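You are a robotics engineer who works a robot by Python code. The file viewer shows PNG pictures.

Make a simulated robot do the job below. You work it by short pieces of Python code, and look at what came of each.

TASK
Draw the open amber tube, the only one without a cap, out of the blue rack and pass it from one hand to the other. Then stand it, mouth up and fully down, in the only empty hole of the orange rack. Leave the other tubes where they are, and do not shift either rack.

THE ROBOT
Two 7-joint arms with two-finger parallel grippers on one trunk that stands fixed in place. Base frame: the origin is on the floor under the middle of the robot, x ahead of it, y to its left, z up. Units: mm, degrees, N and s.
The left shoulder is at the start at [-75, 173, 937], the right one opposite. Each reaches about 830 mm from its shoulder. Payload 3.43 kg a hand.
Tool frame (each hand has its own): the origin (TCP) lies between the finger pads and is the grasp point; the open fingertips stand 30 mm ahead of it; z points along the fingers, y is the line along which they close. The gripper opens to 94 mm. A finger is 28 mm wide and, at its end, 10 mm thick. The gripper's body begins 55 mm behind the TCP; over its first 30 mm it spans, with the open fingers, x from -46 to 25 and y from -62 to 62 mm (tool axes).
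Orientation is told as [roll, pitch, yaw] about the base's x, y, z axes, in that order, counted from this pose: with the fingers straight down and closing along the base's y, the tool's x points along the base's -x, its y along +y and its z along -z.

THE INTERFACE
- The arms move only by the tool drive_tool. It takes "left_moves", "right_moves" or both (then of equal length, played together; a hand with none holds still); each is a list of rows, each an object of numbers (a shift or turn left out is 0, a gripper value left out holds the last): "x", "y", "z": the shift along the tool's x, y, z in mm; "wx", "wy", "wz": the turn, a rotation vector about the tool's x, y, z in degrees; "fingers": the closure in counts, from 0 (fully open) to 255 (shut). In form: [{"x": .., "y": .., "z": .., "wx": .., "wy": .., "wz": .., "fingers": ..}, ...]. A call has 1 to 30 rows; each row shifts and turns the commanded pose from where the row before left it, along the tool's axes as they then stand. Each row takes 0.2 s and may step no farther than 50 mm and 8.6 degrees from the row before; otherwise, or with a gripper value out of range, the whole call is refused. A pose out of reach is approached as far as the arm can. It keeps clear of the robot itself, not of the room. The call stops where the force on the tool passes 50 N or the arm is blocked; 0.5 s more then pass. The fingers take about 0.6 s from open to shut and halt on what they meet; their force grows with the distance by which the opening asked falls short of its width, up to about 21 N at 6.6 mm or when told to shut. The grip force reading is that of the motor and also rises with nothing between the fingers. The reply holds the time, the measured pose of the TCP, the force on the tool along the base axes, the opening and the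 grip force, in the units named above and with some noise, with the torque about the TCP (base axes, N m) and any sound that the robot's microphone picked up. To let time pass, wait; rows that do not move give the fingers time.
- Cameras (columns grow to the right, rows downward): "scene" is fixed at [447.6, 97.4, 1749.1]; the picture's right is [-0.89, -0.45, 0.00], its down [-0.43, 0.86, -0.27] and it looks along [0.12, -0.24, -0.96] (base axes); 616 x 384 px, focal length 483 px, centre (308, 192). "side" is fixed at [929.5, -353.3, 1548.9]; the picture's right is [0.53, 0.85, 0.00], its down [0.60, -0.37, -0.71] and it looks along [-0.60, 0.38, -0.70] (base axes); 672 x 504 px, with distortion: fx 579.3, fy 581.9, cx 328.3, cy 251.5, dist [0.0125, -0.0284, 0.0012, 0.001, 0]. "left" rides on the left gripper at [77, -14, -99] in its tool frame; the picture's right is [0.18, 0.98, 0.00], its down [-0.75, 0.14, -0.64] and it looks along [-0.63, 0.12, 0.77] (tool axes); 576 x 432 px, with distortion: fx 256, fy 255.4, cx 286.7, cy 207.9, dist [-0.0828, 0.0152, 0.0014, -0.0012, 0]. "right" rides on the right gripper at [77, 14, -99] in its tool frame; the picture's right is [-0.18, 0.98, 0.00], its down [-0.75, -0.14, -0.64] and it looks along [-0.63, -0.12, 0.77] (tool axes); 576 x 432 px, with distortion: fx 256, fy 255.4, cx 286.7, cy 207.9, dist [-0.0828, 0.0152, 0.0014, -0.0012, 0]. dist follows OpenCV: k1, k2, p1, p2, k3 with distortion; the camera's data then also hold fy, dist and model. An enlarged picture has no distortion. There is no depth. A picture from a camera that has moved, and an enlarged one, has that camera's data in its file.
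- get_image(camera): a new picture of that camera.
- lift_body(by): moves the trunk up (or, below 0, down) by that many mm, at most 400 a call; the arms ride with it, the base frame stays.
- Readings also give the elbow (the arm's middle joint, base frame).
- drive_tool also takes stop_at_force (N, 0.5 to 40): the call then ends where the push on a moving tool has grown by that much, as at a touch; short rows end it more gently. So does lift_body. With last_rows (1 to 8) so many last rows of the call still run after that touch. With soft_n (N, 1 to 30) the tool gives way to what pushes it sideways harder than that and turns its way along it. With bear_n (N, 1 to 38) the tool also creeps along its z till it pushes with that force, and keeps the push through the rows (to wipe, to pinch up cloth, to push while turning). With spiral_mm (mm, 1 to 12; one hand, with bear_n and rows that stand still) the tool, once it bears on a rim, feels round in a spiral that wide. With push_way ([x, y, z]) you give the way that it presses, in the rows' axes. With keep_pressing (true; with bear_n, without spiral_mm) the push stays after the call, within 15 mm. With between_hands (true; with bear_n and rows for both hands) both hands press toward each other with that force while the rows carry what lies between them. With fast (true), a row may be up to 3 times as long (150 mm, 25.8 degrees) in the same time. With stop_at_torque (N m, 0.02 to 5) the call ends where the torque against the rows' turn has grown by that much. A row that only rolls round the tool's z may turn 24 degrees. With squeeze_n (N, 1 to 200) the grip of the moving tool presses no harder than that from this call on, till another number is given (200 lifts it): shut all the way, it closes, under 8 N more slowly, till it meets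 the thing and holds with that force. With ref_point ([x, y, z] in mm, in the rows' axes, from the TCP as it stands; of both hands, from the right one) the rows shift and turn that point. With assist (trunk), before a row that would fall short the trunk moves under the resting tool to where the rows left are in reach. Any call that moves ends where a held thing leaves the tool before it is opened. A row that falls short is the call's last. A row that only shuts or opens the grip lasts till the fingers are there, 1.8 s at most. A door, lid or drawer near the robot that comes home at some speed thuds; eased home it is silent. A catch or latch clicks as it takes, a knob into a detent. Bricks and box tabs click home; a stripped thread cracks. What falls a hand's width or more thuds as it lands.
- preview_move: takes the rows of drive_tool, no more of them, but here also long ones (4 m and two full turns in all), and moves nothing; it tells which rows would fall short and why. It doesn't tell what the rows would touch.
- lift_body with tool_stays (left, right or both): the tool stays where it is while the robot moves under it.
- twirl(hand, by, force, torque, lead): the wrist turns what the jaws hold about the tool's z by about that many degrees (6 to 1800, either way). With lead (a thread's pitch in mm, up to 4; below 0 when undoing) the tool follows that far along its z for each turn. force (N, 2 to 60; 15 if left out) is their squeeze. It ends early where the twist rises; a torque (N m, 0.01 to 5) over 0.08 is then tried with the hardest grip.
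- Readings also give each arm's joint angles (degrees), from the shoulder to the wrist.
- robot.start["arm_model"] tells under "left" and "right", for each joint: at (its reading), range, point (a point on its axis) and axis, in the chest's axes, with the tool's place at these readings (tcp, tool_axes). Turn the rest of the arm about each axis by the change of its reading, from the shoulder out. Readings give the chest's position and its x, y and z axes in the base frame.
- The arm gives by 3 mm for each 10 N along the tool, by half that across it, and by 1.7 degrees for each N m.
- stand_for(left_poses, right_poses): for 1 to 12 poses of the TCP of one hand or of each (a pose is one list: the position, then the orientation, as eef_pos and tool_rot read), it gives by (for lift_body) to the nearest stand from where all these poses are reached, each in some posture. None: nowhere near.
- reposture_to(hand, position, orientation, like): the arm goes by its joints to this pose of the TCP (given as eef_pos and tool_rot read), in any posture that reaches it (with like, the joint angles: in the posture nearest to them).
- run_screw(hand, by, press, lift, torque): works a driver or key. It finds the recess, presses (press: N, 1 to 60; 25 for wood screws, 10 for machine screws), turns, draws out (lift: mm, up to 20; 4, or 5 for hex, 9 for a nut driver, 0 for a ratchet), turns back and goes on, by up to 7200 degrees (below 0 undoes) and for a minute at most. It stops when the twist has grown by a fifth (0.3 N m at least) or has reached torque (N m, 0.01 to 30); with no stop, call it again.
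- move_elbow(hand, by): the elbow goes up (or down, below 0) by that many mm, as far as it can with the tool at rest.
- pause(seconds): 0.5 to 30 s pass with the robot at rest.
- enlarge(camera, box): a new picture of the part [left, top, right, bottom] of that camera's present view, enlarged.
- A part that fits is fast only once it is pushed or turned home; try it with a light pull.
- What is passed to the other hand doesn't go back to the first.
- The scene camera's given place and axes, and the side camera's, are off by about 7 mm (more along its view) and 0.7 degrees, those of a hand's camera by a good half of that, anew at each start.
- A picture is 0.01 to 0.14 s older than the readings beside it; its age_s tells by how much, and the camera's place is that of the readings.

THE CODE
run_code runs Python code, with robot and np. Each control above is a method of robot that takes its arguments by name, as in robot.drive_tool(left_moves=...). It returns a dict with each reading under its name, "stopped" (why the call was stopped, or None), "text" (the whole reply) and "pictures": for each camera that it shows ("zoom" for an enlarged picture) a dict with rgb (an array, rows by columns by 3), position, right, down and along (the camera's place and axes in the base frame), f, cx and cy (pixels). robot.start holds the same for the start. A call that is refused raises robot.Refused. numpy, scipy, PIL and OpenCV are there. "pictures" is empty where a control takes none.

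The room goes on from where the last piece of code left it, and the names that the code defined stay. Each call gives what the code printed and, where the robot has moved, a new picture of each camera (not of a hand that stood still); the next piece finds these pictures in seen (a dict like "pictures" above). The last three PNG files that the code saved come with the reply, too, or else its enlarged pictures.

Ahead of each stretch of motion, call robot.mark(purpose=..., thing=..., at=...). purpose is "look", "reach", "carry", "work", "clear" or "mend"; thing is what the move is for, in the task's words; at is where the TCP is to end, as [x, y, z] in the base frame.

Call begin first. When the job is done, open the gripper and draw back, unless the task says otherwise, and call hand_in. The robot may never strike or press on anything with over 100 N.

Request:
begin()

```text
The code runs in /workdir/runs/start0.
t: 0.0
left_eef_pos: [283.2, 91.0, 1178.7]
left_tool_rot: [-0.1, 0.0, 0.0]
left_wrist_force: [0.0, -0.1, 1.1]
left_torque: [0.02, -0.02, -0.03]
left_width: 94.2
left_grasp_force: 0.2
left_joint angles: [-38.7, 12.5, 5.4, 57.0, -25.1, 114.9, 32.4]
left_elbow: [59.5, 217.4, 1229.2]
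right_eef_pos: [363.8, -228.0, 1117.0]
right_tool_rot: [0.0, 0.0, 0.0]
right_wrist_force: [-0.4, -0.2, 0.3]
right_torque: [0.01, 0.0, 0.0]
right_width: 94.1
right_grasp_force: 0.0
right_joint angles: [-8.0, 14.8, 12.3, 53.4, -26.5, 106.9, 9.0]
right_elbow: [87.3, -255.0, 1203.8]
trunk travel left (down, up): [-214.0, 121.0]
chest position: [-104.6, -0.0, 941.5]
chest axes: [[0.984, -0.0002, -0.1783], [0.0002, 1.0, 0.0], [0.1783, 0.0, 0.984]]
at 0 s; pictures: scene, right, left, side
```

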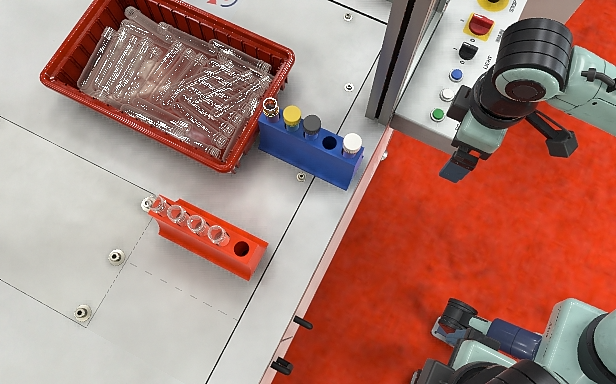

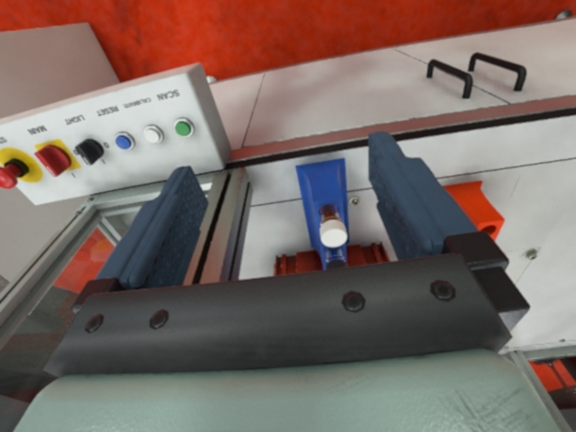

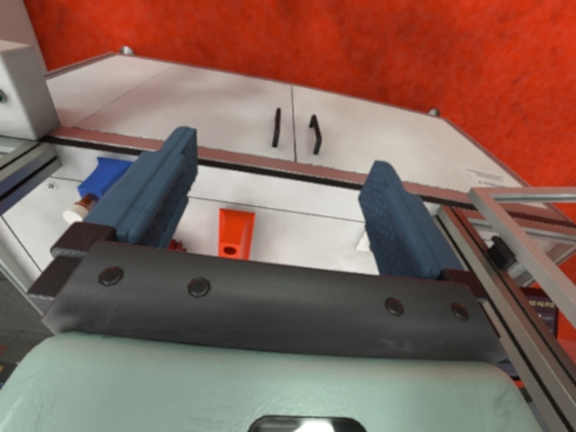

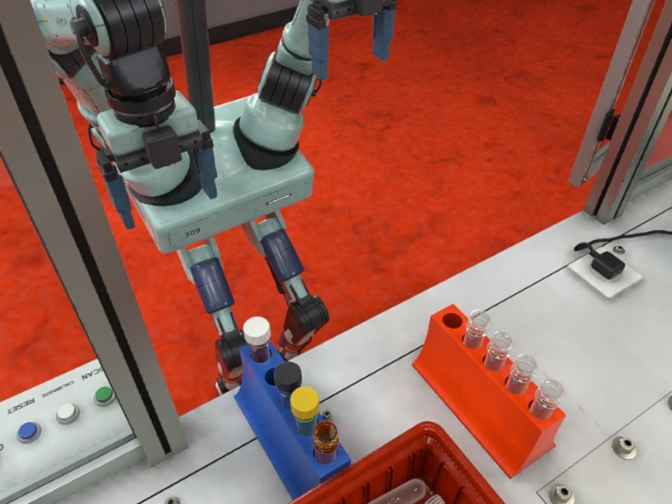

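```python
import numpy as np, cv2
from PIL import Image
print(robot.start.keys())
print(robot.start['arm_model'])
for k,v in robot.start['pictures'].items():
    print(k,{a:(b if a!='rgb' else b.shape) for a,b in v.items()})
Z={}
def enl(cam,box,name):
    r=robot.enlarge(camera=cam,box=box)
    p=r['pictures']['zoom']; Z[name]=p
    Image.fromarray(p['rgb']).save(name+'.png')
    print(name,{a:(b if a!='rgb' else b.shape) for a,b in p.items()})
    return p
enl('scene',[240,80,380,200],'sc_blue')
enl('scene',[135,180,275,290],'sc_or')
enl('side',[210,300,380,504],'si_blue')
```

```text
dict_keys(['stopped', 'text', 't', 'left_eef_pos', 'left_tool_rot', 'left_wrist_force', 'left_torque', 'left_width', 'left_grasp_force', 'left_joint angles', 'left_elbow', 'right_eef_pos', 'right_tool_rot', 'right_wrist_force', 'right_torque', 'right_width', 'right_grasp_force', 'right_joint angles', 'right_elbow', 'trunk travel left (down, up)', 'chest position', 'chest axes', 'pictures', 'arm_model'])
{'left': {'at': [-38.73, 12.52, 5.43, 57.01, -25.14, 114.9, 32.41], 'range': [[-129.0, 129.0], [-84.0, 118.0], [-147.0, 147.0], [2.0, 147.0], [-164.0, 164.0], [-115.0, 115.0], [-172.0, 172.0]], 'point': [[30.0, 119.2, -148.5], [30.0, 173.4, 0.0], [46.4, 193.5, 93.2], [109.3, 214.9, 311.8], [165.5, 188.6, 392.3], [302.7, 90.1, 503.7], [315.2, 90.1, 434.9]], 'axis': [[0.0, 0.3429, 0.9394], [0.6257, 0.7328, -0.2675], [-0.1691, -0.2073, -0.9636], [0.6949, 0.6682, -0.2657], [-0.6783, 0.4864, -0.5507], [0.5277, 0.8441, 0.0956], [-0.1783, 0.0, 0.984]], 'slides': [False, False, False, False, False, False, False], 'tcp': [339.3, 90.2, 302.0], 'tool_axes': [[-0.984, 0.0003, -0.1783], [0.0003, 1.0, 0.0001], [0.1783, 0.0, -0.984]]}, 'right': {'at': [-7.98, 14.83, 12.3, 53.39, -26.55, 106.88, 8.98], 'range':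 [[-129.0, 129.0], [-84.0, 118.0], [-147.0, 147.0], [2.0, 147.0], [-164.0, 164.0], [-115.0, 115.0], [-172.0, 172.0]], 'point': [[30.0, -119.2, -148.5], [30.0, -173.4, 0.0], [54.5, -202.3, 89.0], [143.9, -255.1, 292.5], [215.6, -258.0, 364.5], [393.3, -227.8, 456.5], [405.8, -227.8, 387.6]], 'axis': [[0.0, 0.3429, -0.9394], [-0.1389, 0.9303, 0.3396], [0.2535, -0.2981, 0.9203], [-0.3397, 0.8633, 0.3732], [0.8782, 0.1491, 0.4544], [-0.1534, 0.9878, -0.0276], [0.1784, 0.0002, -0.984]], 'slides': [False, False, False, False, False, False, False], 'tcp': [429.9, -227.8, 254.7], 'tool_axes': [[-0.984, 0.0002, -0.1784], [0.0002, 1.0, 0.0002], [0.1784, 0.0002, -0.984]]}}
scene {'position': array([ 447.6,   97.4, 1749.1]), 'right': array([-0.8941, -0.448 ,  0.    ]), 'down': array([-0.431 ,  0.8602, -0.2725]), 'along': array([ 0.1221, -0.2436, -0.9622]), 'f': 482.8, 'cx': 308.0, 'cy': 192.0, 'age_s': 0.03, 'rgb': (384, 616, 3)}
right {'position': array([ 285.6, -213.5, 1214.5]), 'right': array([0.1848, 0.9827, 0.001 ]), 'down': array([ 0.7532, -0.1423,  0.6422]), 'along': array([ 0.6313, -0.1179, -0.7665]), 'f': 256.0, 'cx': 286.7, 'cy': 207.9, 'fy': 255.4, 'dist': array([-0.0828,  0.0152,  0.0014, -0.0012,  0.    ]), 'model': 'radial', 'age_s': 0.03, 'rgb': (432, 576, 3)}
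left {'position': array([ 206.8,   76.3, 1278.4]), 'right': array([-1.835e-01,  9.830e-01,  6.000e-04]), 'down': array([0.7534, 0.1403, 0.6425]), 'along': array([ 0.6315,  0.1184, -0.7663]), 'f': 256.0, 'cx': 286.7, 'cy': 207.9, 'fy': 255.4, 'dist': array([-0.0828,  0.0152,  0.0014, -0.0012,  0.    ]), 'model': 'radial', 'age_s': 0.034, 'rgb': (432, 576, 3)}
side {'position': array([ 929.5, -353.3, 1548.9]), 'right': array([0.5276, 0.8495, 0.    ]), 'down': array([ 0.5964, -0.3704, -0.7121]), 'along': array([-0.6049,  0.3757, -0.702 ]), 'f': 579.3, 'cx': 328.3, 'cy': 251.5, 'fy': 581.9, 'dist': array([ 0.0125, -0.0284,  0.0012,  0.001 ,  0.    ]), 'model': 'radial', 'age_s': 0.034, 'rgb': (504, 672, 3)}
sc_blue {'position': array([ 447.6,   97.4, 1749.1]), 'right': array([-0.8941, -0.448 ,  0.    ]), 'down': array([-0.431 ,  0.8602, -0.2725]), 'along': array([ 0.1221, -0.2436, -0.9622]), 'f': 1545.0, 'cx': 301.6, 'cy': 358.4, 'age_s': 0.03, 'rgb': (384, 616, 3)}
sc_or {'position': array([ 447.6,   97.4, 1749.1]), 'right': array([-0.8941, -0.448 ,  0.    ]), 'down': array([-0.431 ,  0.8602, -0.2725]), 'along': array([ 0.1221, -0.2436, -0.9622]), 'f': 1685.5, 'cx': 667.6, 'cy': 41.9, 'age_s': 0.03, 'rgb': (384, 616, 3)}
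si_blue {'position': array([ 929.5, -353.3, 1548.9]), 'right': array([0.5276, 0.8495, 0.    ]), 'down': array([ 0.5964, -0.3704, -0.7121]), 'along': array([-0.6049,  0.3757, -0.702 ]), 'f': 1446.2, 'cx': 419.1, 'cy': -120.5, 'age_s': 0.034, 'rgb': (506, 672, 3)}
at 0 s; pictures: sc_blue.png, sc_or.png, si_blue.png
```

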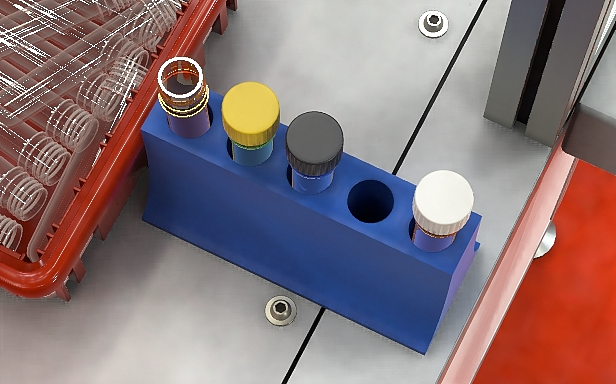

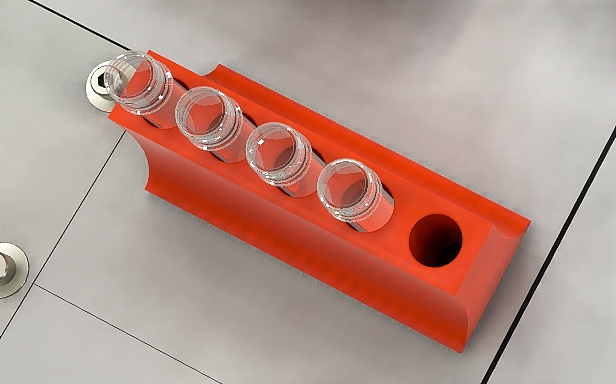

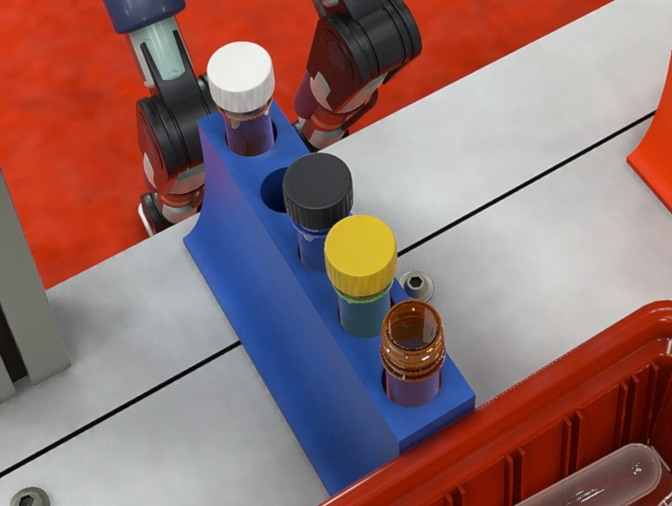

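```python
enl('side',[400,285,590,490],'si_or')
enl('side',[290,400,370,480],'si_amb')
enl('scene',[250,85,310,135],'sc_amb')
```

```text
si_or {'position': array([ 929.5, -353.3, 1548.9]), 'right': array([0.5276, 0.8495, 0.    ]), 'down': array([ 0.5964, -0.3704, -0.7121]), 'along': array([-0.6049,  0.3757, -0.702 ]), 'f': 1438.6, 'cx': -76.8, 'cy': -82.3, 'age_s': 0.034, 'rgb': (506, 672, 3)}
si_amb {'position': array([ 929.5, -353.3, 1548.9]), 'right': array([0.5276, 0.8495, 0.    ]), 'down': array([ 0.5964, -0.3704, -0.7121]), 'along': array([-0.6049,  0.3757, -0.702 ]), 'f': 3691.5, 'cx': 325.3, 'cy': -940.3, 'age_s': 0.034, 'rgb': (506, 672, 3)}
sc_amb {'position': array([ 447.6,   97.4, 1749.1]), 'right': array([-0.8941, -0.448 ,  0.    ]), 'down': array([-0.431 ,  0.8602, -0.2725]), 'along': array([ 0.1221, -0.2436, -0.9622]), 'f': 3708.1, 'cx': 523.0, 'cy': 821.8, 'age_s': 0.03, 'rgb': (384, 616, 3)}
at 0 s; pictures: si_or.png, si_amb.png, sc_amb.png
```

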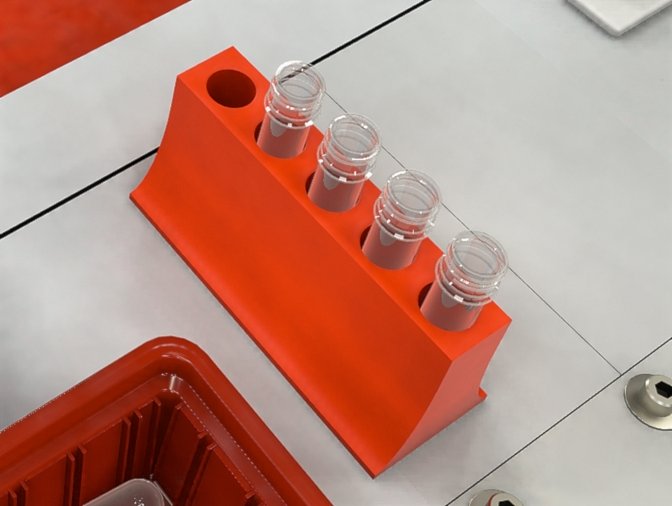

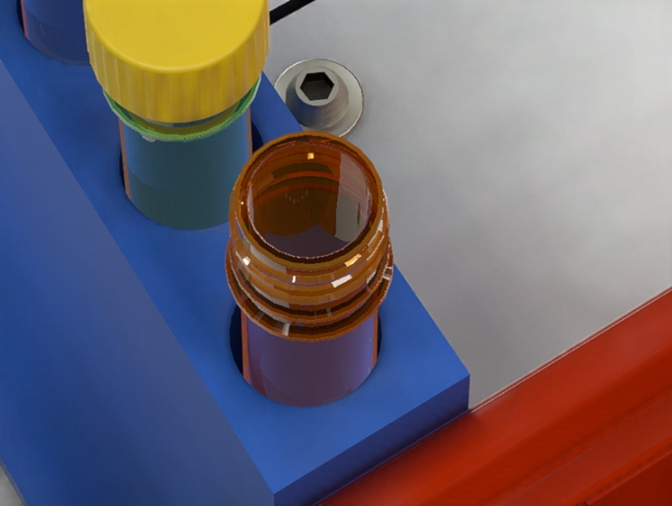

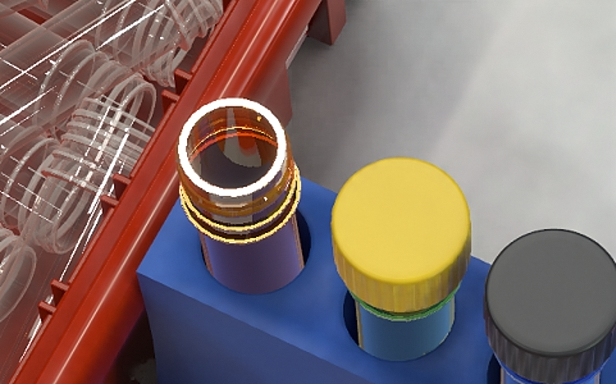

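```python
P0=robot.start['pictures']
def ray(p,uv):
    u,v=uv
    if 'dist' in p and p['dist'] is not None:
        K=np.array([[p['f'],0,p['cx']],[0,p.get('fy',p['f']),p['cy']],[0,0,1]])
        x,y=cv2.undistortPointsIter(np.array([[[u,v]]],float),K,np.array(p['dist']),None,None,(3,100,1e-9))[0,0]
    else:
        x=(u-p['cx'])/p['f']; y=(v-p['cy'])/p.get('fy',p['f'])
    d=np.array(p['along'])+x*np.array(p['right'])+y*np.array(p['down'])
    return np.array(p['position'],float), d/np.linalg.norm(d)
def proj(p,X):
    d=np.array(X,float)-p['position']
    x=d@p['right']/(d@p['along']); y=d@p['down']/(d@p['along'])
    if 'dist' in p:
        k1,k2,p1,p2,k3=p['dist']; r2=x*x+y*y; s=1+k1*r2+k2*r2*r2+k3*r2**3
        x,y=x*s+2*p1*x*y+p2*(r2+2*x*x), y*s+p1*(r2+2*y*y)+2*p2*x*y
    return np.array([p['cx']+p['f']*x,p['cy']+p.get('fy',p['f'])*y])
def tri(*obs):
    A=np.zeros((3,3));b=np.zeros(3);rs=[ray(p,uv) for p,uv in obs]
    for o,d in rs:
        M=np.eye(3)-np.outer(d,d);A+=M;b+=M@o
    X=np.linalg.solve(A,b)
    return X,[round(float(np.linalg.norm(np.cross(X-o,d))),1) for o,d in rs]
def onz(p,uv,z):
    o,d=ray(p,uv);return o+d*(z-o[2])/d[2]
np.set_printoptions(precision=1,suppress=True)
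T={
'amber top':((Z['sc_amb'],(233,149)),(Z['si_amb'],(309,197))),
'yellow top':((Z['sc_blue'],(250.5,109)),(Z['si_blue'],(360.5,245))),
'black top':((Z['sc_blue'],(315,138)),(Z['si_blue'],(318,181))),
'white top':((Z['sc_blue'],(443.5,197)),(Z['si_blue'],(240.5,67))),
'blue hole':((Z['sc_blue'],(370,201)),(Z['si_blue'],(287,190))),
'blue corner far left':((Z['sc_blue'],(141,129)),(Z['si_blue'],(475,395))),
'blue corner near right':((Z['sc_blue'],(481,215)),(Z['si_blue'],(198,121))),
'screw':((Z['sc_blue'],(281,309)),(Z['si_blue'],(415,281))),
'or hole':((Z['sc_or'],(436,240.5)),(Z['si_or'],(231.5,88))),
'or t1':((Z['sc_or'],(345,186)),(Z['si_or'],(298,83))),
'or t2':((Z['sc_or'],(273,149)),(Z['si_or'],(353,136))),
'or t3':((Z['sc_or'],(202,113)),(Z['si_or'],(412,194))),
'or t4':((Z['sc_or'],(131,77)),(Z['si_or'],(477,257))),
'or top near right':((Z['sc_or'],(494,226)),(Z['si_or'],(177,76))),
'or top near left':((Z['sc_or'],(457,295)),(Z['si_or'],(233,46))),
'or top far left':((Z['sc_or'],(108,117)),(Z['si_or'],(511,320))),
'or top far right':((Z['sc_or'],(149,50)),(Z['si_or'],(452,360))),
'or base near right':((Z['sc_or'],(531,220)),(Z['si_or'],(130,196))),
'or base far right':((Z['sc_or'],(220,64)),(Z['si_or'],(375,474))),
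'post corner':((Z['sc_blue'],(484,119)),(Z['si_blue'],(70,365))),
}
R={}
for k,v in T.items():
    R[k]=tri(*v)[0];print(k,*tri(*v))
```

```text
amber top [ 672.8 -200.9  995.7] [3.4, 3.4]
yellow top [ 630.4 -200.8  998.2] [3.0, 3.0]
black top [ 592.4 -200.8  998.8] [3.2, 3.2]
white top [ 517.4 -201.1  999.5] [2.7, 2.7]
blue hole [ 557.8 -201.5  947.3] [2.9, 2.9]
blue corner far left [ 692.8 -182.1  947.6] [3.9, 3.9]
blue corner near right [ 499.  -220.8  949. ] [2.8, 2.8]
screw [ 588.1 -147.9  857.3] [3.5, 3.5]
or hole [606.3  35.2 950.2] [3.7, 3.7]
or t1 [646.   35.2 996. ] [3.3, 3.3]
or t2 [683.9  35.1 996.3] [3.4, 3.4]
or t3 [722.   35.1 995.7] [3.6, 3.6]
or t4 [760.7  35.2 995.1] [4.0, 4.0]
or top near right [584.7  16.4 949.8] [3.4, 3.4]
or top near left [585.   53.8 951.6] [4.1, 4.1]
or top far left [778.8  53.9 950.9] [4.5, 4.5]
or top far right [778.7  16.  950.7] [4.5, 4.5]
or base near right [585.   -4.5 855.5] [4.3, 4.3]
or base far right [778.4  -4.  857.4] [5.1, 5.1]
post corner [ 530.9 -321.   847.9] [3.0, 3.0]
at 0 s; pictures: none, as the robot has not moved
```

```python
enl('side',[70,70,250,240],'si_rg')
enl('side',[290,0,410,90],'si_lg')
enl('scene',[410,60,590,200],'sc_rg')
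```

```text
si_rg {'position': array([ 929.5, -353.3, 1548.9]), 'right': array([0.5, 0.8, 0. ]), 'down': array([ 0.6, -0.4, -0.7]), 'along': array([-0.6,  0.4, -0.7]), 'f': 1728.0, 'cx': 838.5, 'cy': 539.7, 'age_s': 0.034, 'rgb': (506, 672, 3)}
si_lg {'position': array([ 929.5, -353.3, 1548.9]), 'right': array([0.5, 0.8, 0. ]), 'down': array([ 0.6, -0.4, -0.7]), 'along': array([-0.6,  0.4, -0.7]), 'f': 3245.1, 'cx': 214.9, 'cy': 1404.5, 'age_s': 0.034, 'rgb': (506, 672, 3)}
sc_rg {'position': array([ 447.6,   97.4, 1749.1]), 'right': array([-0.9, -0.4,  0. ]), 'down': array([-0.4,  0.9, -0.3]), 'along': array([ 0.1, -0.2, -1. ]), 'f': 1324.3, 'cx': -218.6, 'cy': 362.1, 'age_s': 0.03, 'rgb': (384, 616, 3)}
at 0 s; pictures: si_rg.png, si_lg.png, sc_rg.png
```

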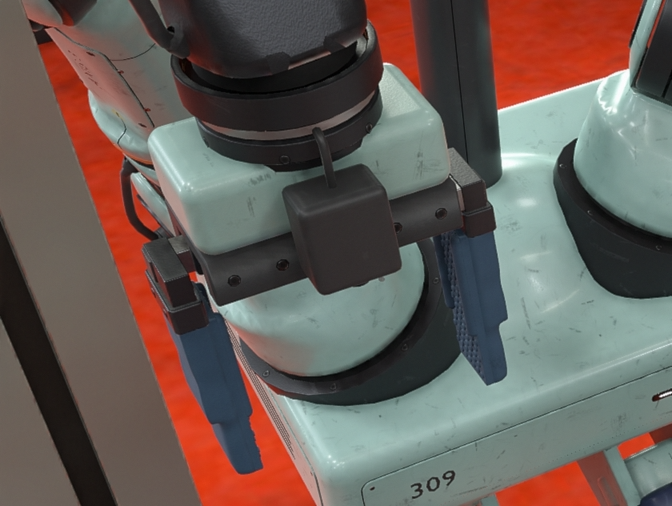

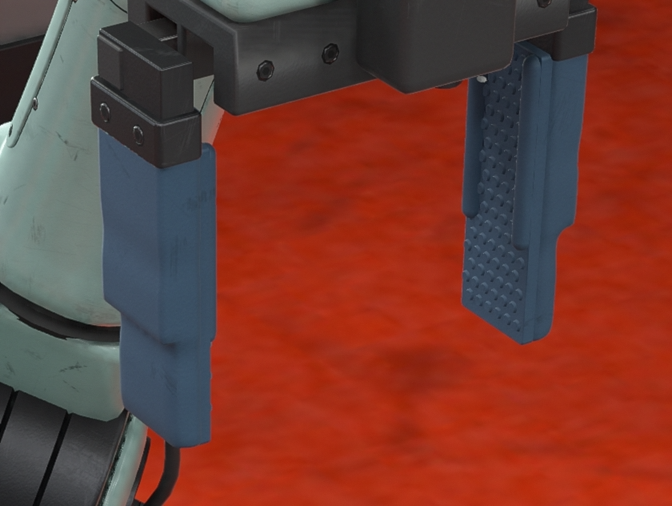

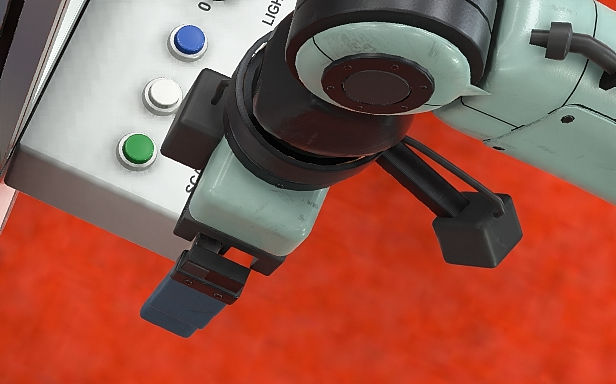

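```python
from scipy.spatial.transform import Rotation as Rot, Slerp
R0=np.diag([-1.,1,-1])
def Rm(rpy): return Rot.from_euler('xyz',rpy,degrees=True).as_matrix()@R0
def rpy(M): return Rot.from_matrix(M@R0.T).as_euler('xyz',degrees=True)
def ori(pitch,yaw,flip=False):
    # pitch: fingers below horizontal; yaw: heading
    M=Rot.from_euler('z',yaw,degrees=True).as_matrix()@Rot.from_euler('y',-(90-pitch),degrees=True).as_matrix()@R0
    return M@np.diag([-1.,-1,1]) if flip else M
print(np.round(ori(45,0),2).tolist(),rpy(ori(45,0)))
for th in (35,40,45,50,55,60,70,80,90):
    M=ori(th,0); p=np.array([672,-201,977])-M@np.array([14,0,30])
    r=robot.stand_for(right_poses=[list(map(float,p))+list(map(float,rpy(M)))])
    print(th,p,r['text'])
for th in (0,10,15,30,45,60,90):
  for yw in (0,-30):
    M=ori(th,yw); p=np.array([606,35,965])-M@np.array([0,0,18])
    r=robot.stand_for(left_poses=[list(map(float,p))+list(map(float,rpy(M))),list(map(float,p+[0,0,120]))+list(map(float,rpy(M)))])
    print('L',th,yw,p,r['text'])
```

```text
[[-0.71, 0.0, 0.71], [0.0, 1.0, 0.0], [-0.71, 0.0, -0.71]] [  0. -45.   0.]
35 [ 655.5 -201.  1005.7] by: 100.0
40 [ 658. -201. 1007.] by: 100.0
45 [ 660.7 -201.  1008.1] by: 100.0
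50 [ 663.4 -201.  1009. ] by: 100.0
55 [ 666.3 -201.  1009.6] by: None
60 [ 669.1 -201.  1010. ] by: None
70 [ 674.9 -201.  1010. ] by: None
80 [ 680.6 -201.  1009. ] by: None
90 [ 686. -201. 1007.] by: None
solution.py:74: UserWarning: Gimbal lock detected. Setting third angle to zero since it is not possible to uniquely determine all angles.
L 0 0 [588.  35. 965.] by: 0.0
L 0 -30 [590.4  44.  965. ] by: 100.0
L 10 0 [588.3  35.  968.1] by: 100.0
L 10 -30 [590.6  43.9 968.1] by: 100.0
L 15 0 [588.6  35.  969.7] by: 100.0
L 15 -30 [590.9  43.7 969.7] by: 100.0
L 30 0 [590.4  35.  974. ] by: 100.0
L 30 -30 [592.5  42.8 974. ] by: 100.0
L 45 0 [593.3  35.  977.7] by: 100.0
L 45 -30 [595.   41.4 977.7] by: 100.0
L 60 0 [597.   35.  980.6] by: None
L 60 -30 [598.2  39.5 980.6] by: None
L 90 0 [606.  35. 983.] by: None
L 90 -30 [606.  35. 983.] by: None
at 0 s; pictures: scene, side
```

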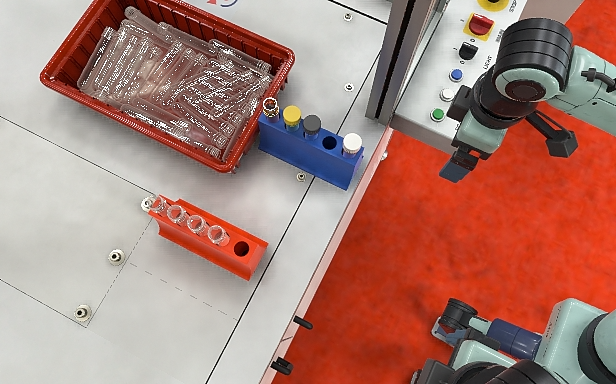

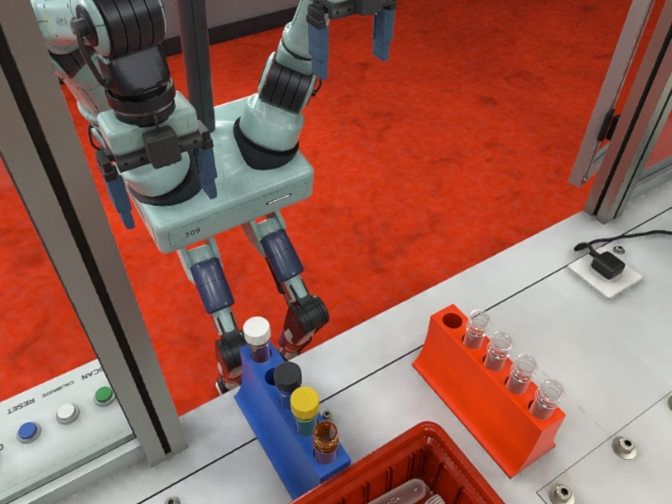

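```python
import warnings; warnings.filterwarnings('ignore')
S=robot.start
pr=np.array(S['right_eef_pos']);Mr=Rm(S['right_tool_rot'])
pl=np.array(S['left_eef_pos']);Ml=Rm(S['left_tool_rot'])
def boxedges(lo,hi):
    import itertools
    V=[np.array(v,float) for v in itertools.product(*zip(lo,hi))]
    return [(a,b) for i,a in enumerate(V) for b in V[i+1:] if (a!=b).sum()==1]
def draw(p,segs,name,s=2,col=(0,255,0),pts=()):
    im=cv2.resize(p['rgb'],None,fx=s,fy=s,interpolation=cv2.INTER_CUBIC)
    f=lambda X: tuple(int(round(v)) for v in (proj(p,X)*s-0.5)*16)
    for a,b in segs: cv2.line(im,f(a),f(b),col,1,cv2.LINE_AA,4)
    for a in pts: cv2.circle(im,f(a),40,(255,0,255),-1,cv2.LINE_AA,4)
    Image.fromarray(im).save(name)
def handsegs(p,M,w,sgn):
    E=boxedges([-14,w/2,-45],[14,w/2+10,30])+boxedges([-14,-w/2-10,-45],[14,-w/2,30])+boxedges([-46,-62,-85],[25,62,-55])
    C=np.array([[-0.18*sgn,0.98,0],[-0.75,-0.14*sgn,-0.64],[-0.63,-0.12*sgn,0.77]]).T
    c=np.array([77,14*sgn,-99])
    E+=[(c+C@a,c+C@b) for a,b in boxedges([-13,-13,-26],[13,13,0])]
    return [(p+M@a,p+M@b) for a,b in E]
draw(Z['sc_rg'],handsegs(pr,Mr,94,1),'o1.png')
draw(Z['si_rg'],handsegs(pr,Mr,94,1),'o2.png')
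draw(Z['si_lg'],handsegs(pl,Ml,94,-1),'o3.png')
def pose(p,M): return list(map(float,p))+list(map(float,rpy(M)))
for fl in (False,True):
 for yw in (0,-15,-25,15):
  out=[]
  for th in (35,40,45,48,50,52):
    M=ori(th,yw,fl); p=np.array([672,-201,977])-ori(th,yw)@np.array([14,0,30])
    out.append((th,robot.stand_for(right_poses=[pose(p,M),pose(p+[0,0,110],M)])['by']))
  print(fl,yw,out)
```

```text
False 0 [(35, 100.0), (40, 100.0), (45, None), (48, None), (50, None), (52, None)]
False -15 [(35, 100.0), (40, 100.0), (45, None), (48, None), (50, None), (52, None)]
False -25 [(35, 100.0), (40, None), (45, None), (48, None), (50, None), (52, None)]
False 15 [(35, 100.0), (40, 100.0), (45, None), (48, None), (50, None), (52, None)]
True 0 [(35, 100.0), (40, 100.0), (45, None), (48, None), (50, None), (52, None)]
True -15 [(35, 100.0), (40, 100.0), (45, None), (48, None), (50, None), (52, None)]
True -25 [(35, 100.0), (40, None), (45, None), (48, None), (50, None), (52, None)]
True 15 [(35, 100.0), (40, 100.0), (45, None), (48, None), (50, None), (52, None)]
at 0 s; pictures: scene, side, o1.png, o2.png, o3.png
```

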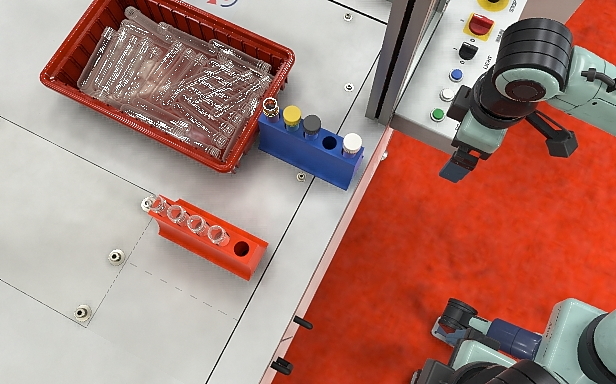

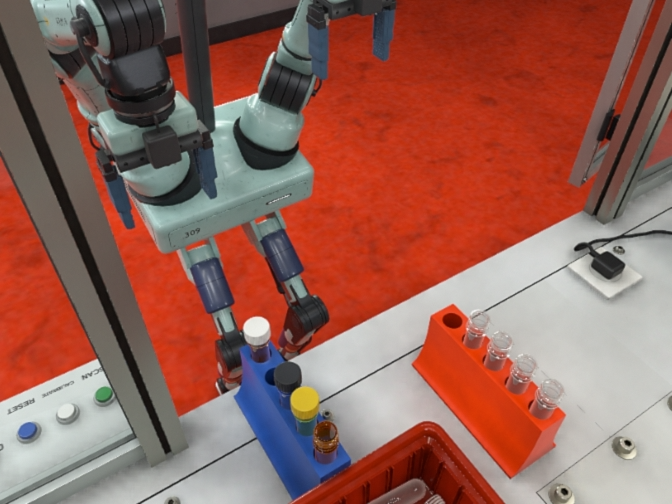

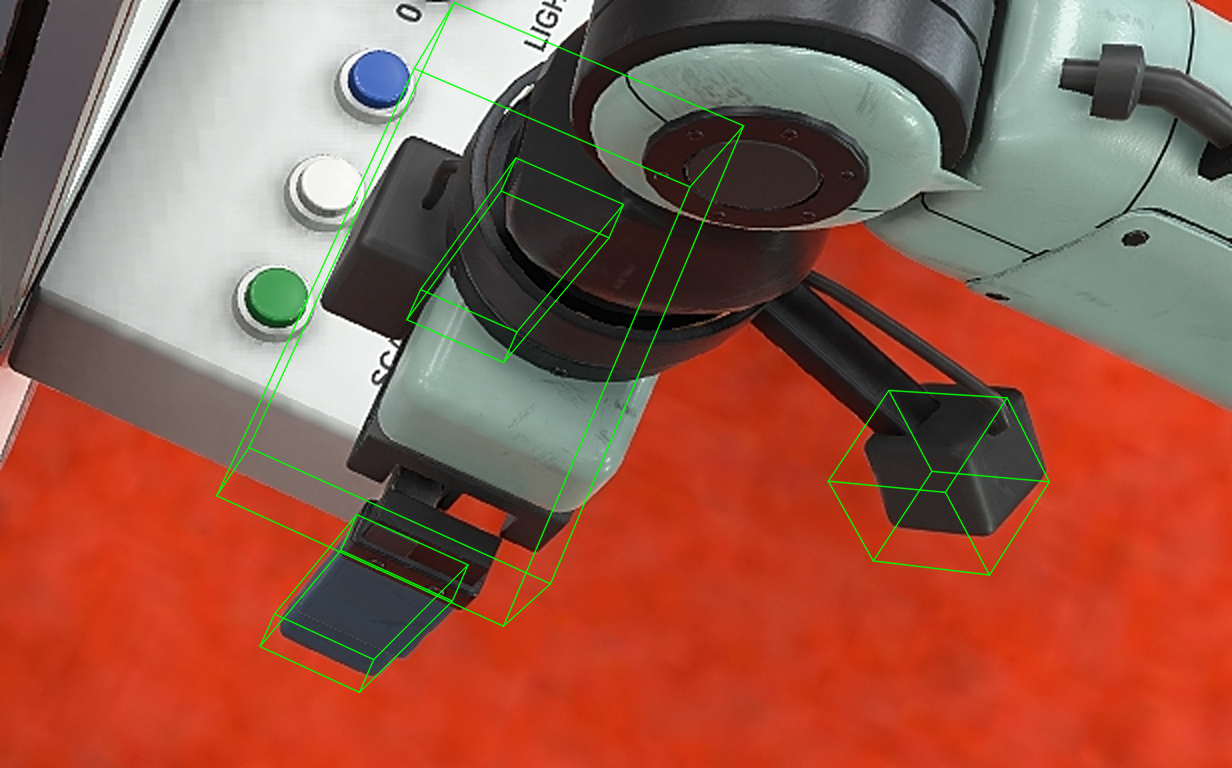

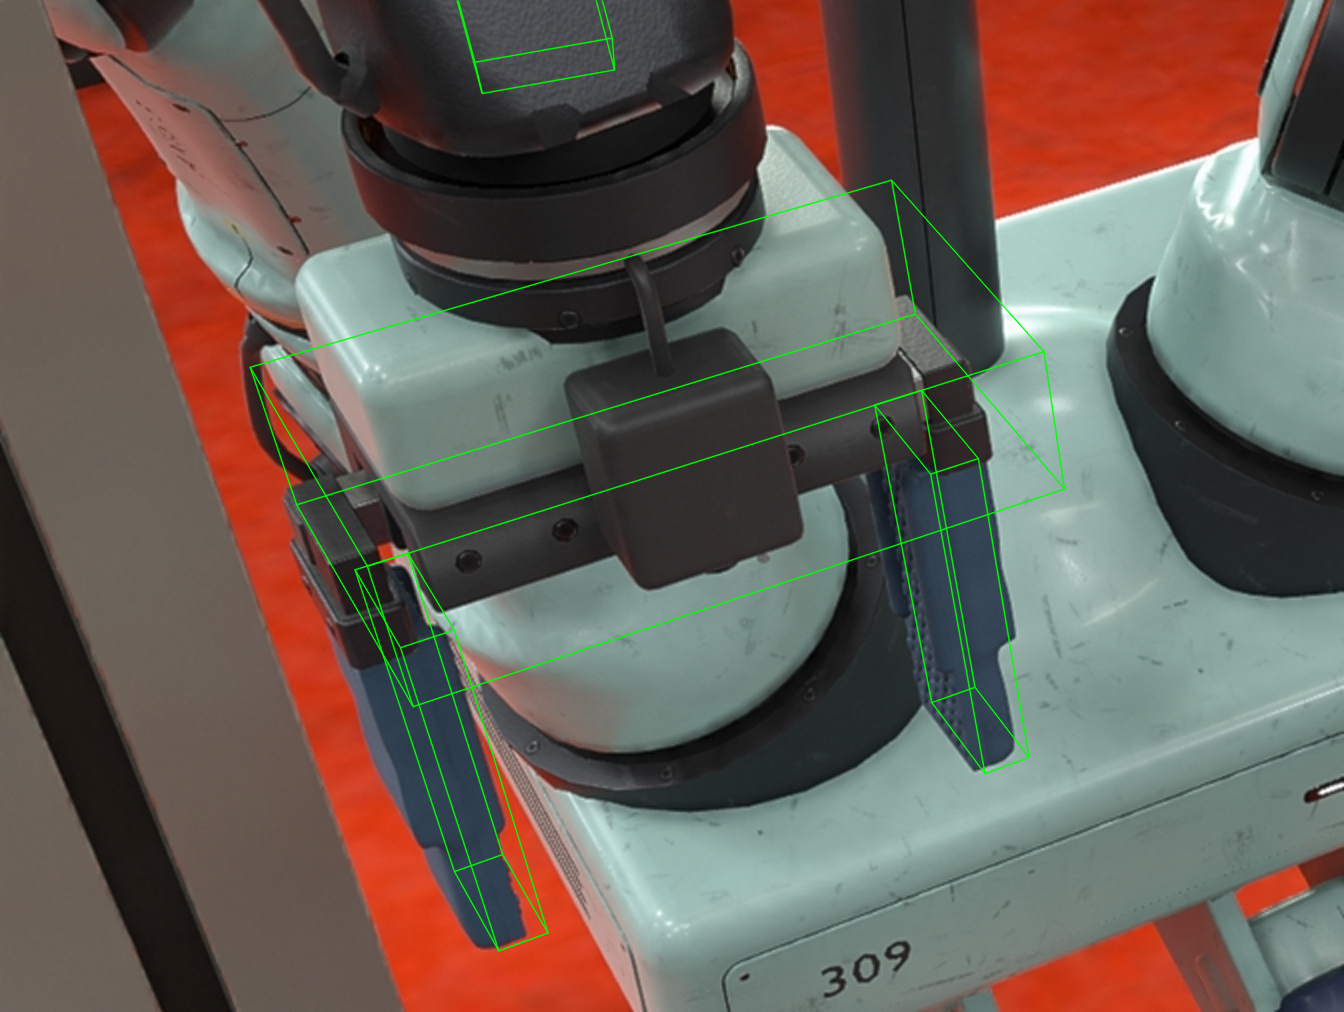

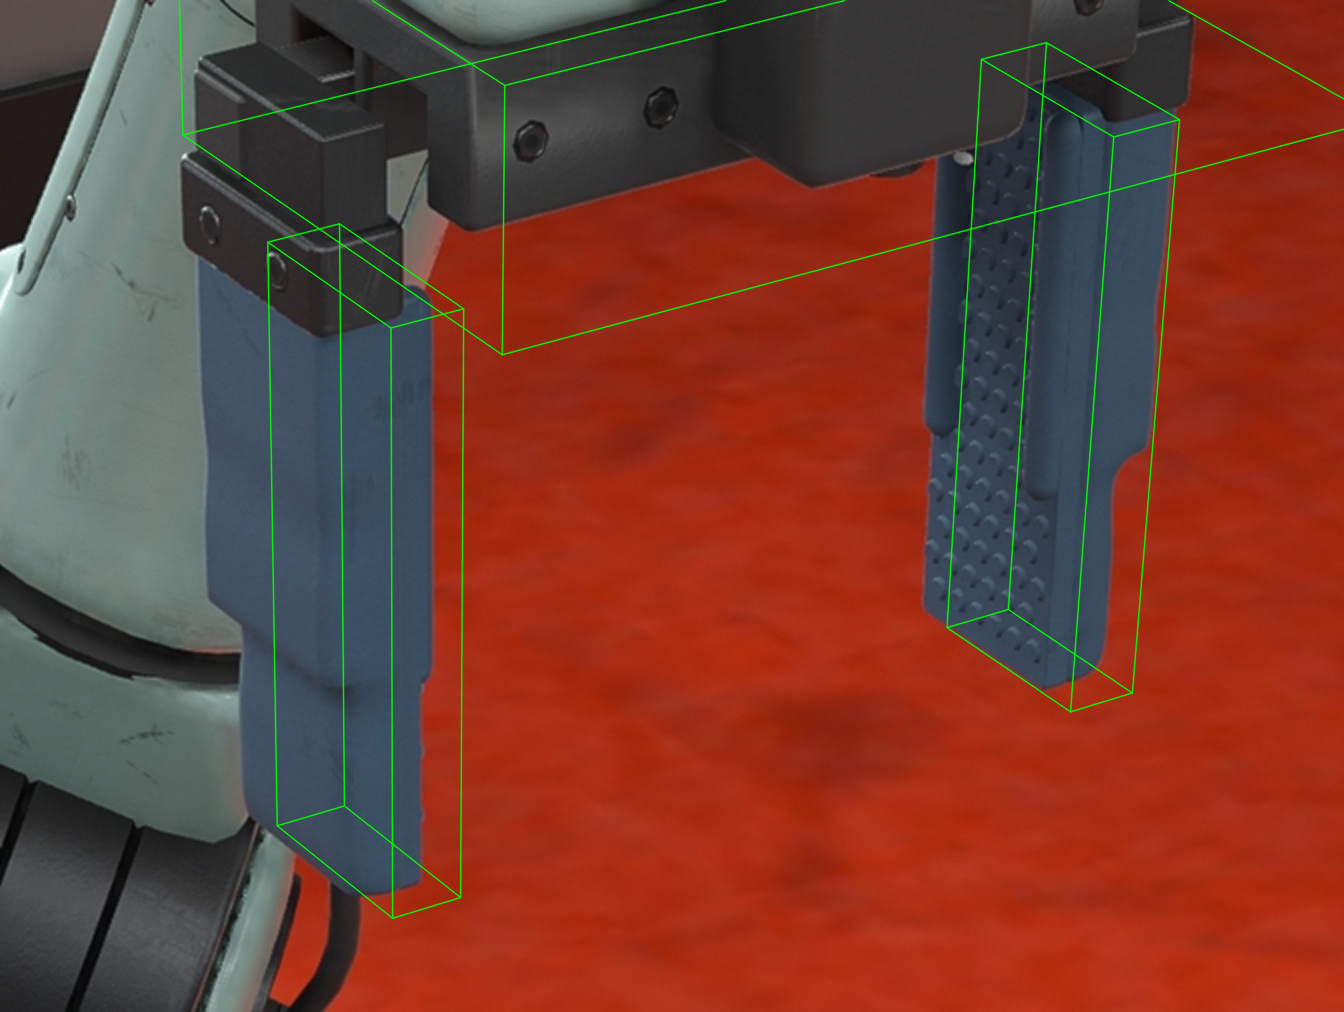

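```python
import time
t0=time.time()
for zw in (700,850,1000,1100,1200,1300,1400):
    lo,hi=300,900;by=None
    pit=-np.degrees(np.arctan2(zw-1000,600))+20
    M=ori(pit,0)
    for i in range(9):
        m=(lo+hi)/2
        p=np.array([m,-173,zw])+205*M[:,2]
        b=robot.stand_for(right_poses=[pose(p,M)])['by']
        if b is None: hi=m
        else: lo=m;by=b
    print(zw,round(lo),by,time.time()-t0)
def rows_between(p0,M0,p1,M1,n):
    sl=Slerp([0,1],Rot.from_matrix([M0,M1]));out=[];pp,MM=np.array(p0,float),M0
    for i in range(1,n+1):
        s=i/n;q=p0+(p1-p0)*s;N=sl(s).as_matrix()
        d=MM.T@(q-pp);w=Rot.from_matrix(MM.T@N).as_rotvec(degrees=True)
        out.append(dict(zip(['x','y','z','wx','wy','wz'],map(float,list(d)+list(w)))));pp,MM=q,N
    return out
M=ori(42,-12); p=np.array([672,-201,977])-M@np.array([14,0,30])
print(robot.preview_move(right_moves=rows_between(pr,Mr,p,M,10))['text'])
print(robot.preview_move(right_moves=rows_between(pr,Mr,p+[0,0,105],M,10))['text'])
enl('scene',[30,0,310,180],'sc_bin')
```

```text
700 530 -200.0 1.2220849990844727
850 523 100.0 2.3284740447998047
1000 553 100.0 3.562741279602051
1100 552 100.0 4.670171022415161
1200 533 100.0 5.935559272766113
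1300 495 100.0 7.118826150894165
1400 434 100.0 8.262977600097656
every row is in reach
right hand would fall short: row 6, 7, 8, 9, 10 (row 6: the arm is stretched; short by 11.0 mm and 2.0 degrees; the last pose is in reach with the trunk moved by 100.0 mm; with assist the robot looks for a place from which the rows are in reach)
sc_bin {'position': array([ 447.6,   97.4, 1749.1]), 'right': array([-0.9, -0.4,  0. ]), 'down': array([-0.4,  0.9, -0.3]), 'along': array([ 0.1, -0.2, -1. ]), 'f': 1030.0, 'cx': 602.4, 'cy': 409.6, 'age_s': 0.03, 'rgb': (384, 616, 3)}
at 0 s; pictures: scene, side, sc_bin.png
```

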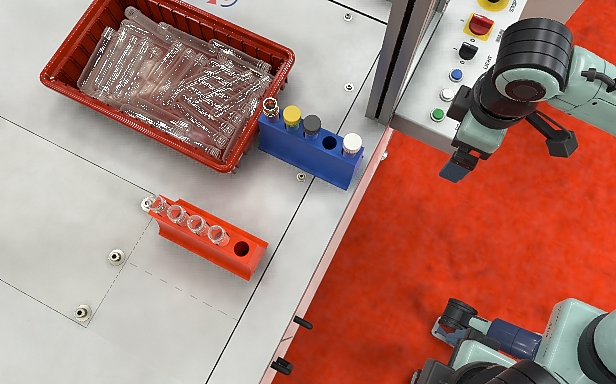

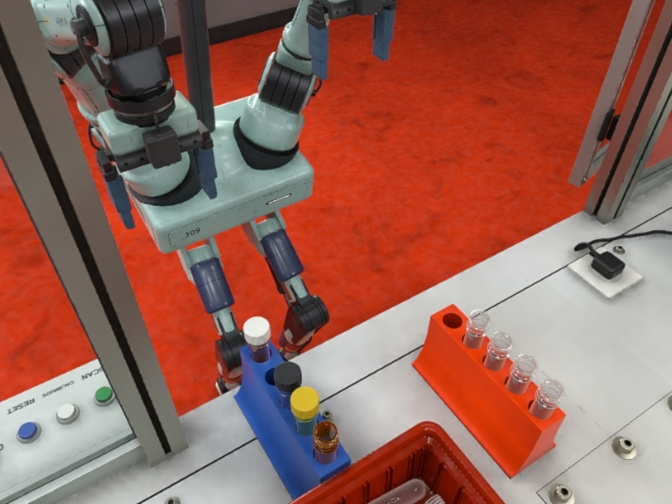

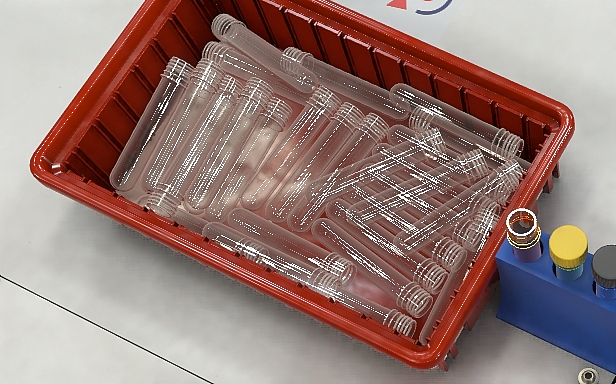

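```python
ST=dict(robot.start)
def hand(h,r=None):
    r=r or ST
    return np.array(r[h+'_eef_pos'],float),Rm(r[h+'_tool_rot'])
META={}
for k in Z: META[k]=dict(cam={'sc':'scene','si':'side'}[k[:2]],left=hand('left'),right=hand('right'),lw=ST['left_width'],rw=ST['right_width'])
for k in P0: Z['p0_'+k]=P0[k]; META['p0_'+k]=dict(cam=k,left=hand('left'),right=hand('right'),lw=ST['left_width'],rw=ST['right_width'])
def enl(cam,box,name,s=1,save=True):
    r=robot.enlarge(camera=cam,box=[int(round(b)) for b in box])
    p=r['pictures']['zoom']; Z[name]=p
    META[name]=dict(cam=cam,left=hand('left'),right=hand('right'),lw=ST['left_width'],rw=ST['right_width'])
    if save: Image.fromarray(p['rgb'] if s==1 else cv2.resize(p['rgb'],None,fx=s,fy=s,interpolation=cv2.INTER_CUBIC)).save(name+'.png')
    return r
r=enl('right',[270,150,400,255],'r0_blue'); print(r.keys())
enl('right',[430,170,560,270],'r0_or')
enl('left',[190,195,286,267],'l0_or');
```

```text
dict_keys(['stopped', 'text', '4.05 times; it has an f, cx and cy of its own', 'pictures'])
at 0 s; pictures: r0_blue.png, r0_or.png, l0_or.png
```

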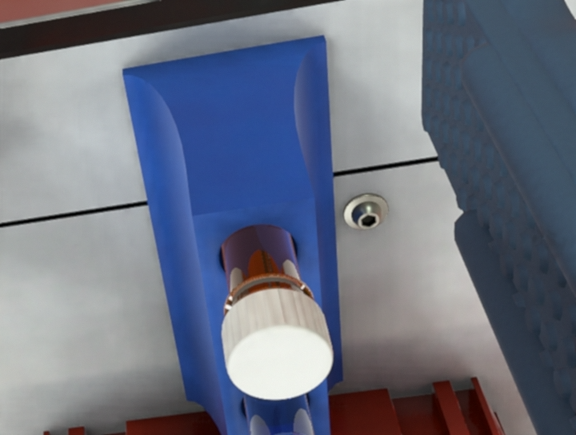

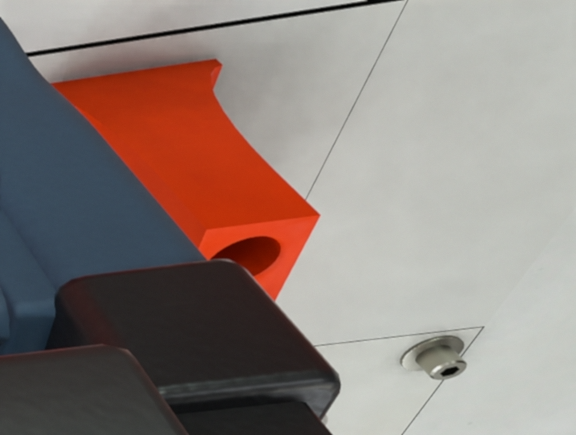

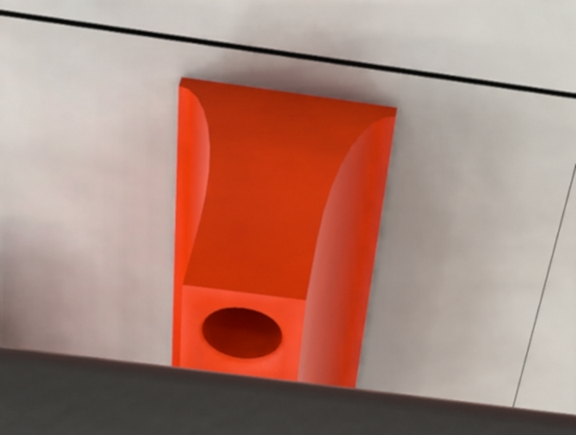

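```python
enl('right',[105,95,205,170],'r0_btn')
enl('side',[10,375,122,459],'si_btn')
enl('scene',[400,62,503,126],'sc_btn');
```

```text
at 0 s; pictures: r0_btn.png, si_btn.png, sc_btn.png
```

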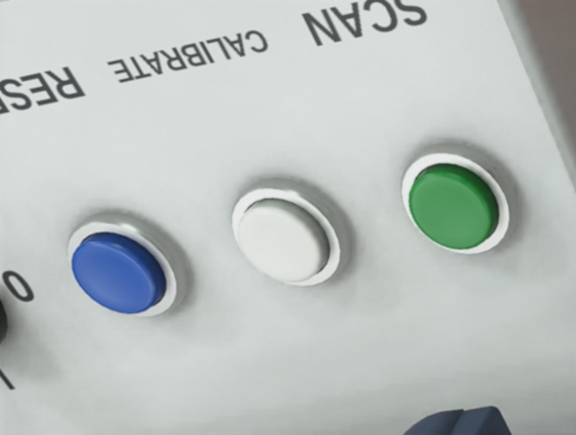

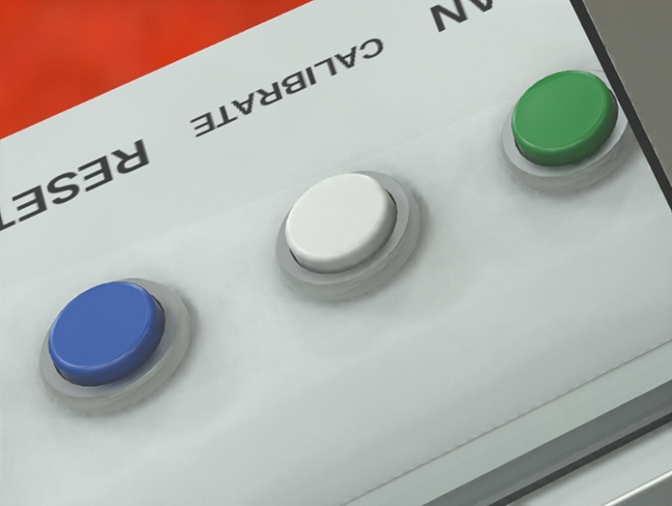

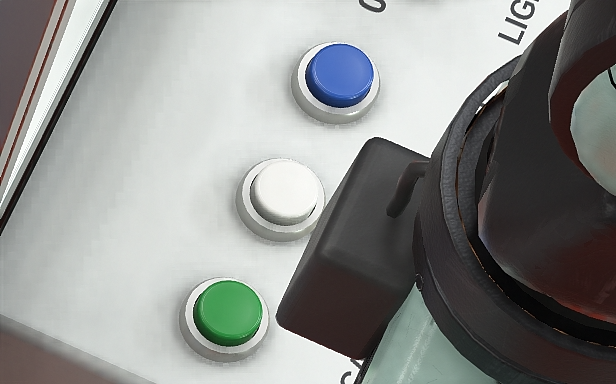

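```python
enl('right',[130,150,226,222],'r0_fa',save=False)
enl('right',[345,120,441,192],'r0_fb',save=False)
enl('left',[130,115,226,187],'l0_fa',save=False)
enl('left',[345,150,441,222],'l0_fb',save=False)
enl('right',[78,284,174,356],'r0_sa',save=False)
enl('right',[338,250,458,340],'r0_sb',save=False)
enl('left',[95,236,215,326],'l0_sa',save=False)
enl('left',[379,273,475,345],'l0_sb',save=False)
def mosaic(names,out,cols=2):
    ims=[Z[n]['rgb'] for n in names]
    Image.fromarray(np.vstack([np.hstack(ims[i:i+cols]) for i in range(0,len(ims),cols)])).save(out);print(ims[0].shape)
mosaic(['r0_fa','r0_fb','r0_sa','r0_sb'],'m1.png')
mosaic(['l0_fa','l0_fb','l0_sa','l0_sb'],'m2.png')
enl('scene',[60,240,200,335],'sc_scr')
```

```text
(435, 576, 3)
(435, 576, 3)
at 0 s; pictures: m1.png, m2.png, sc_scr.png
```

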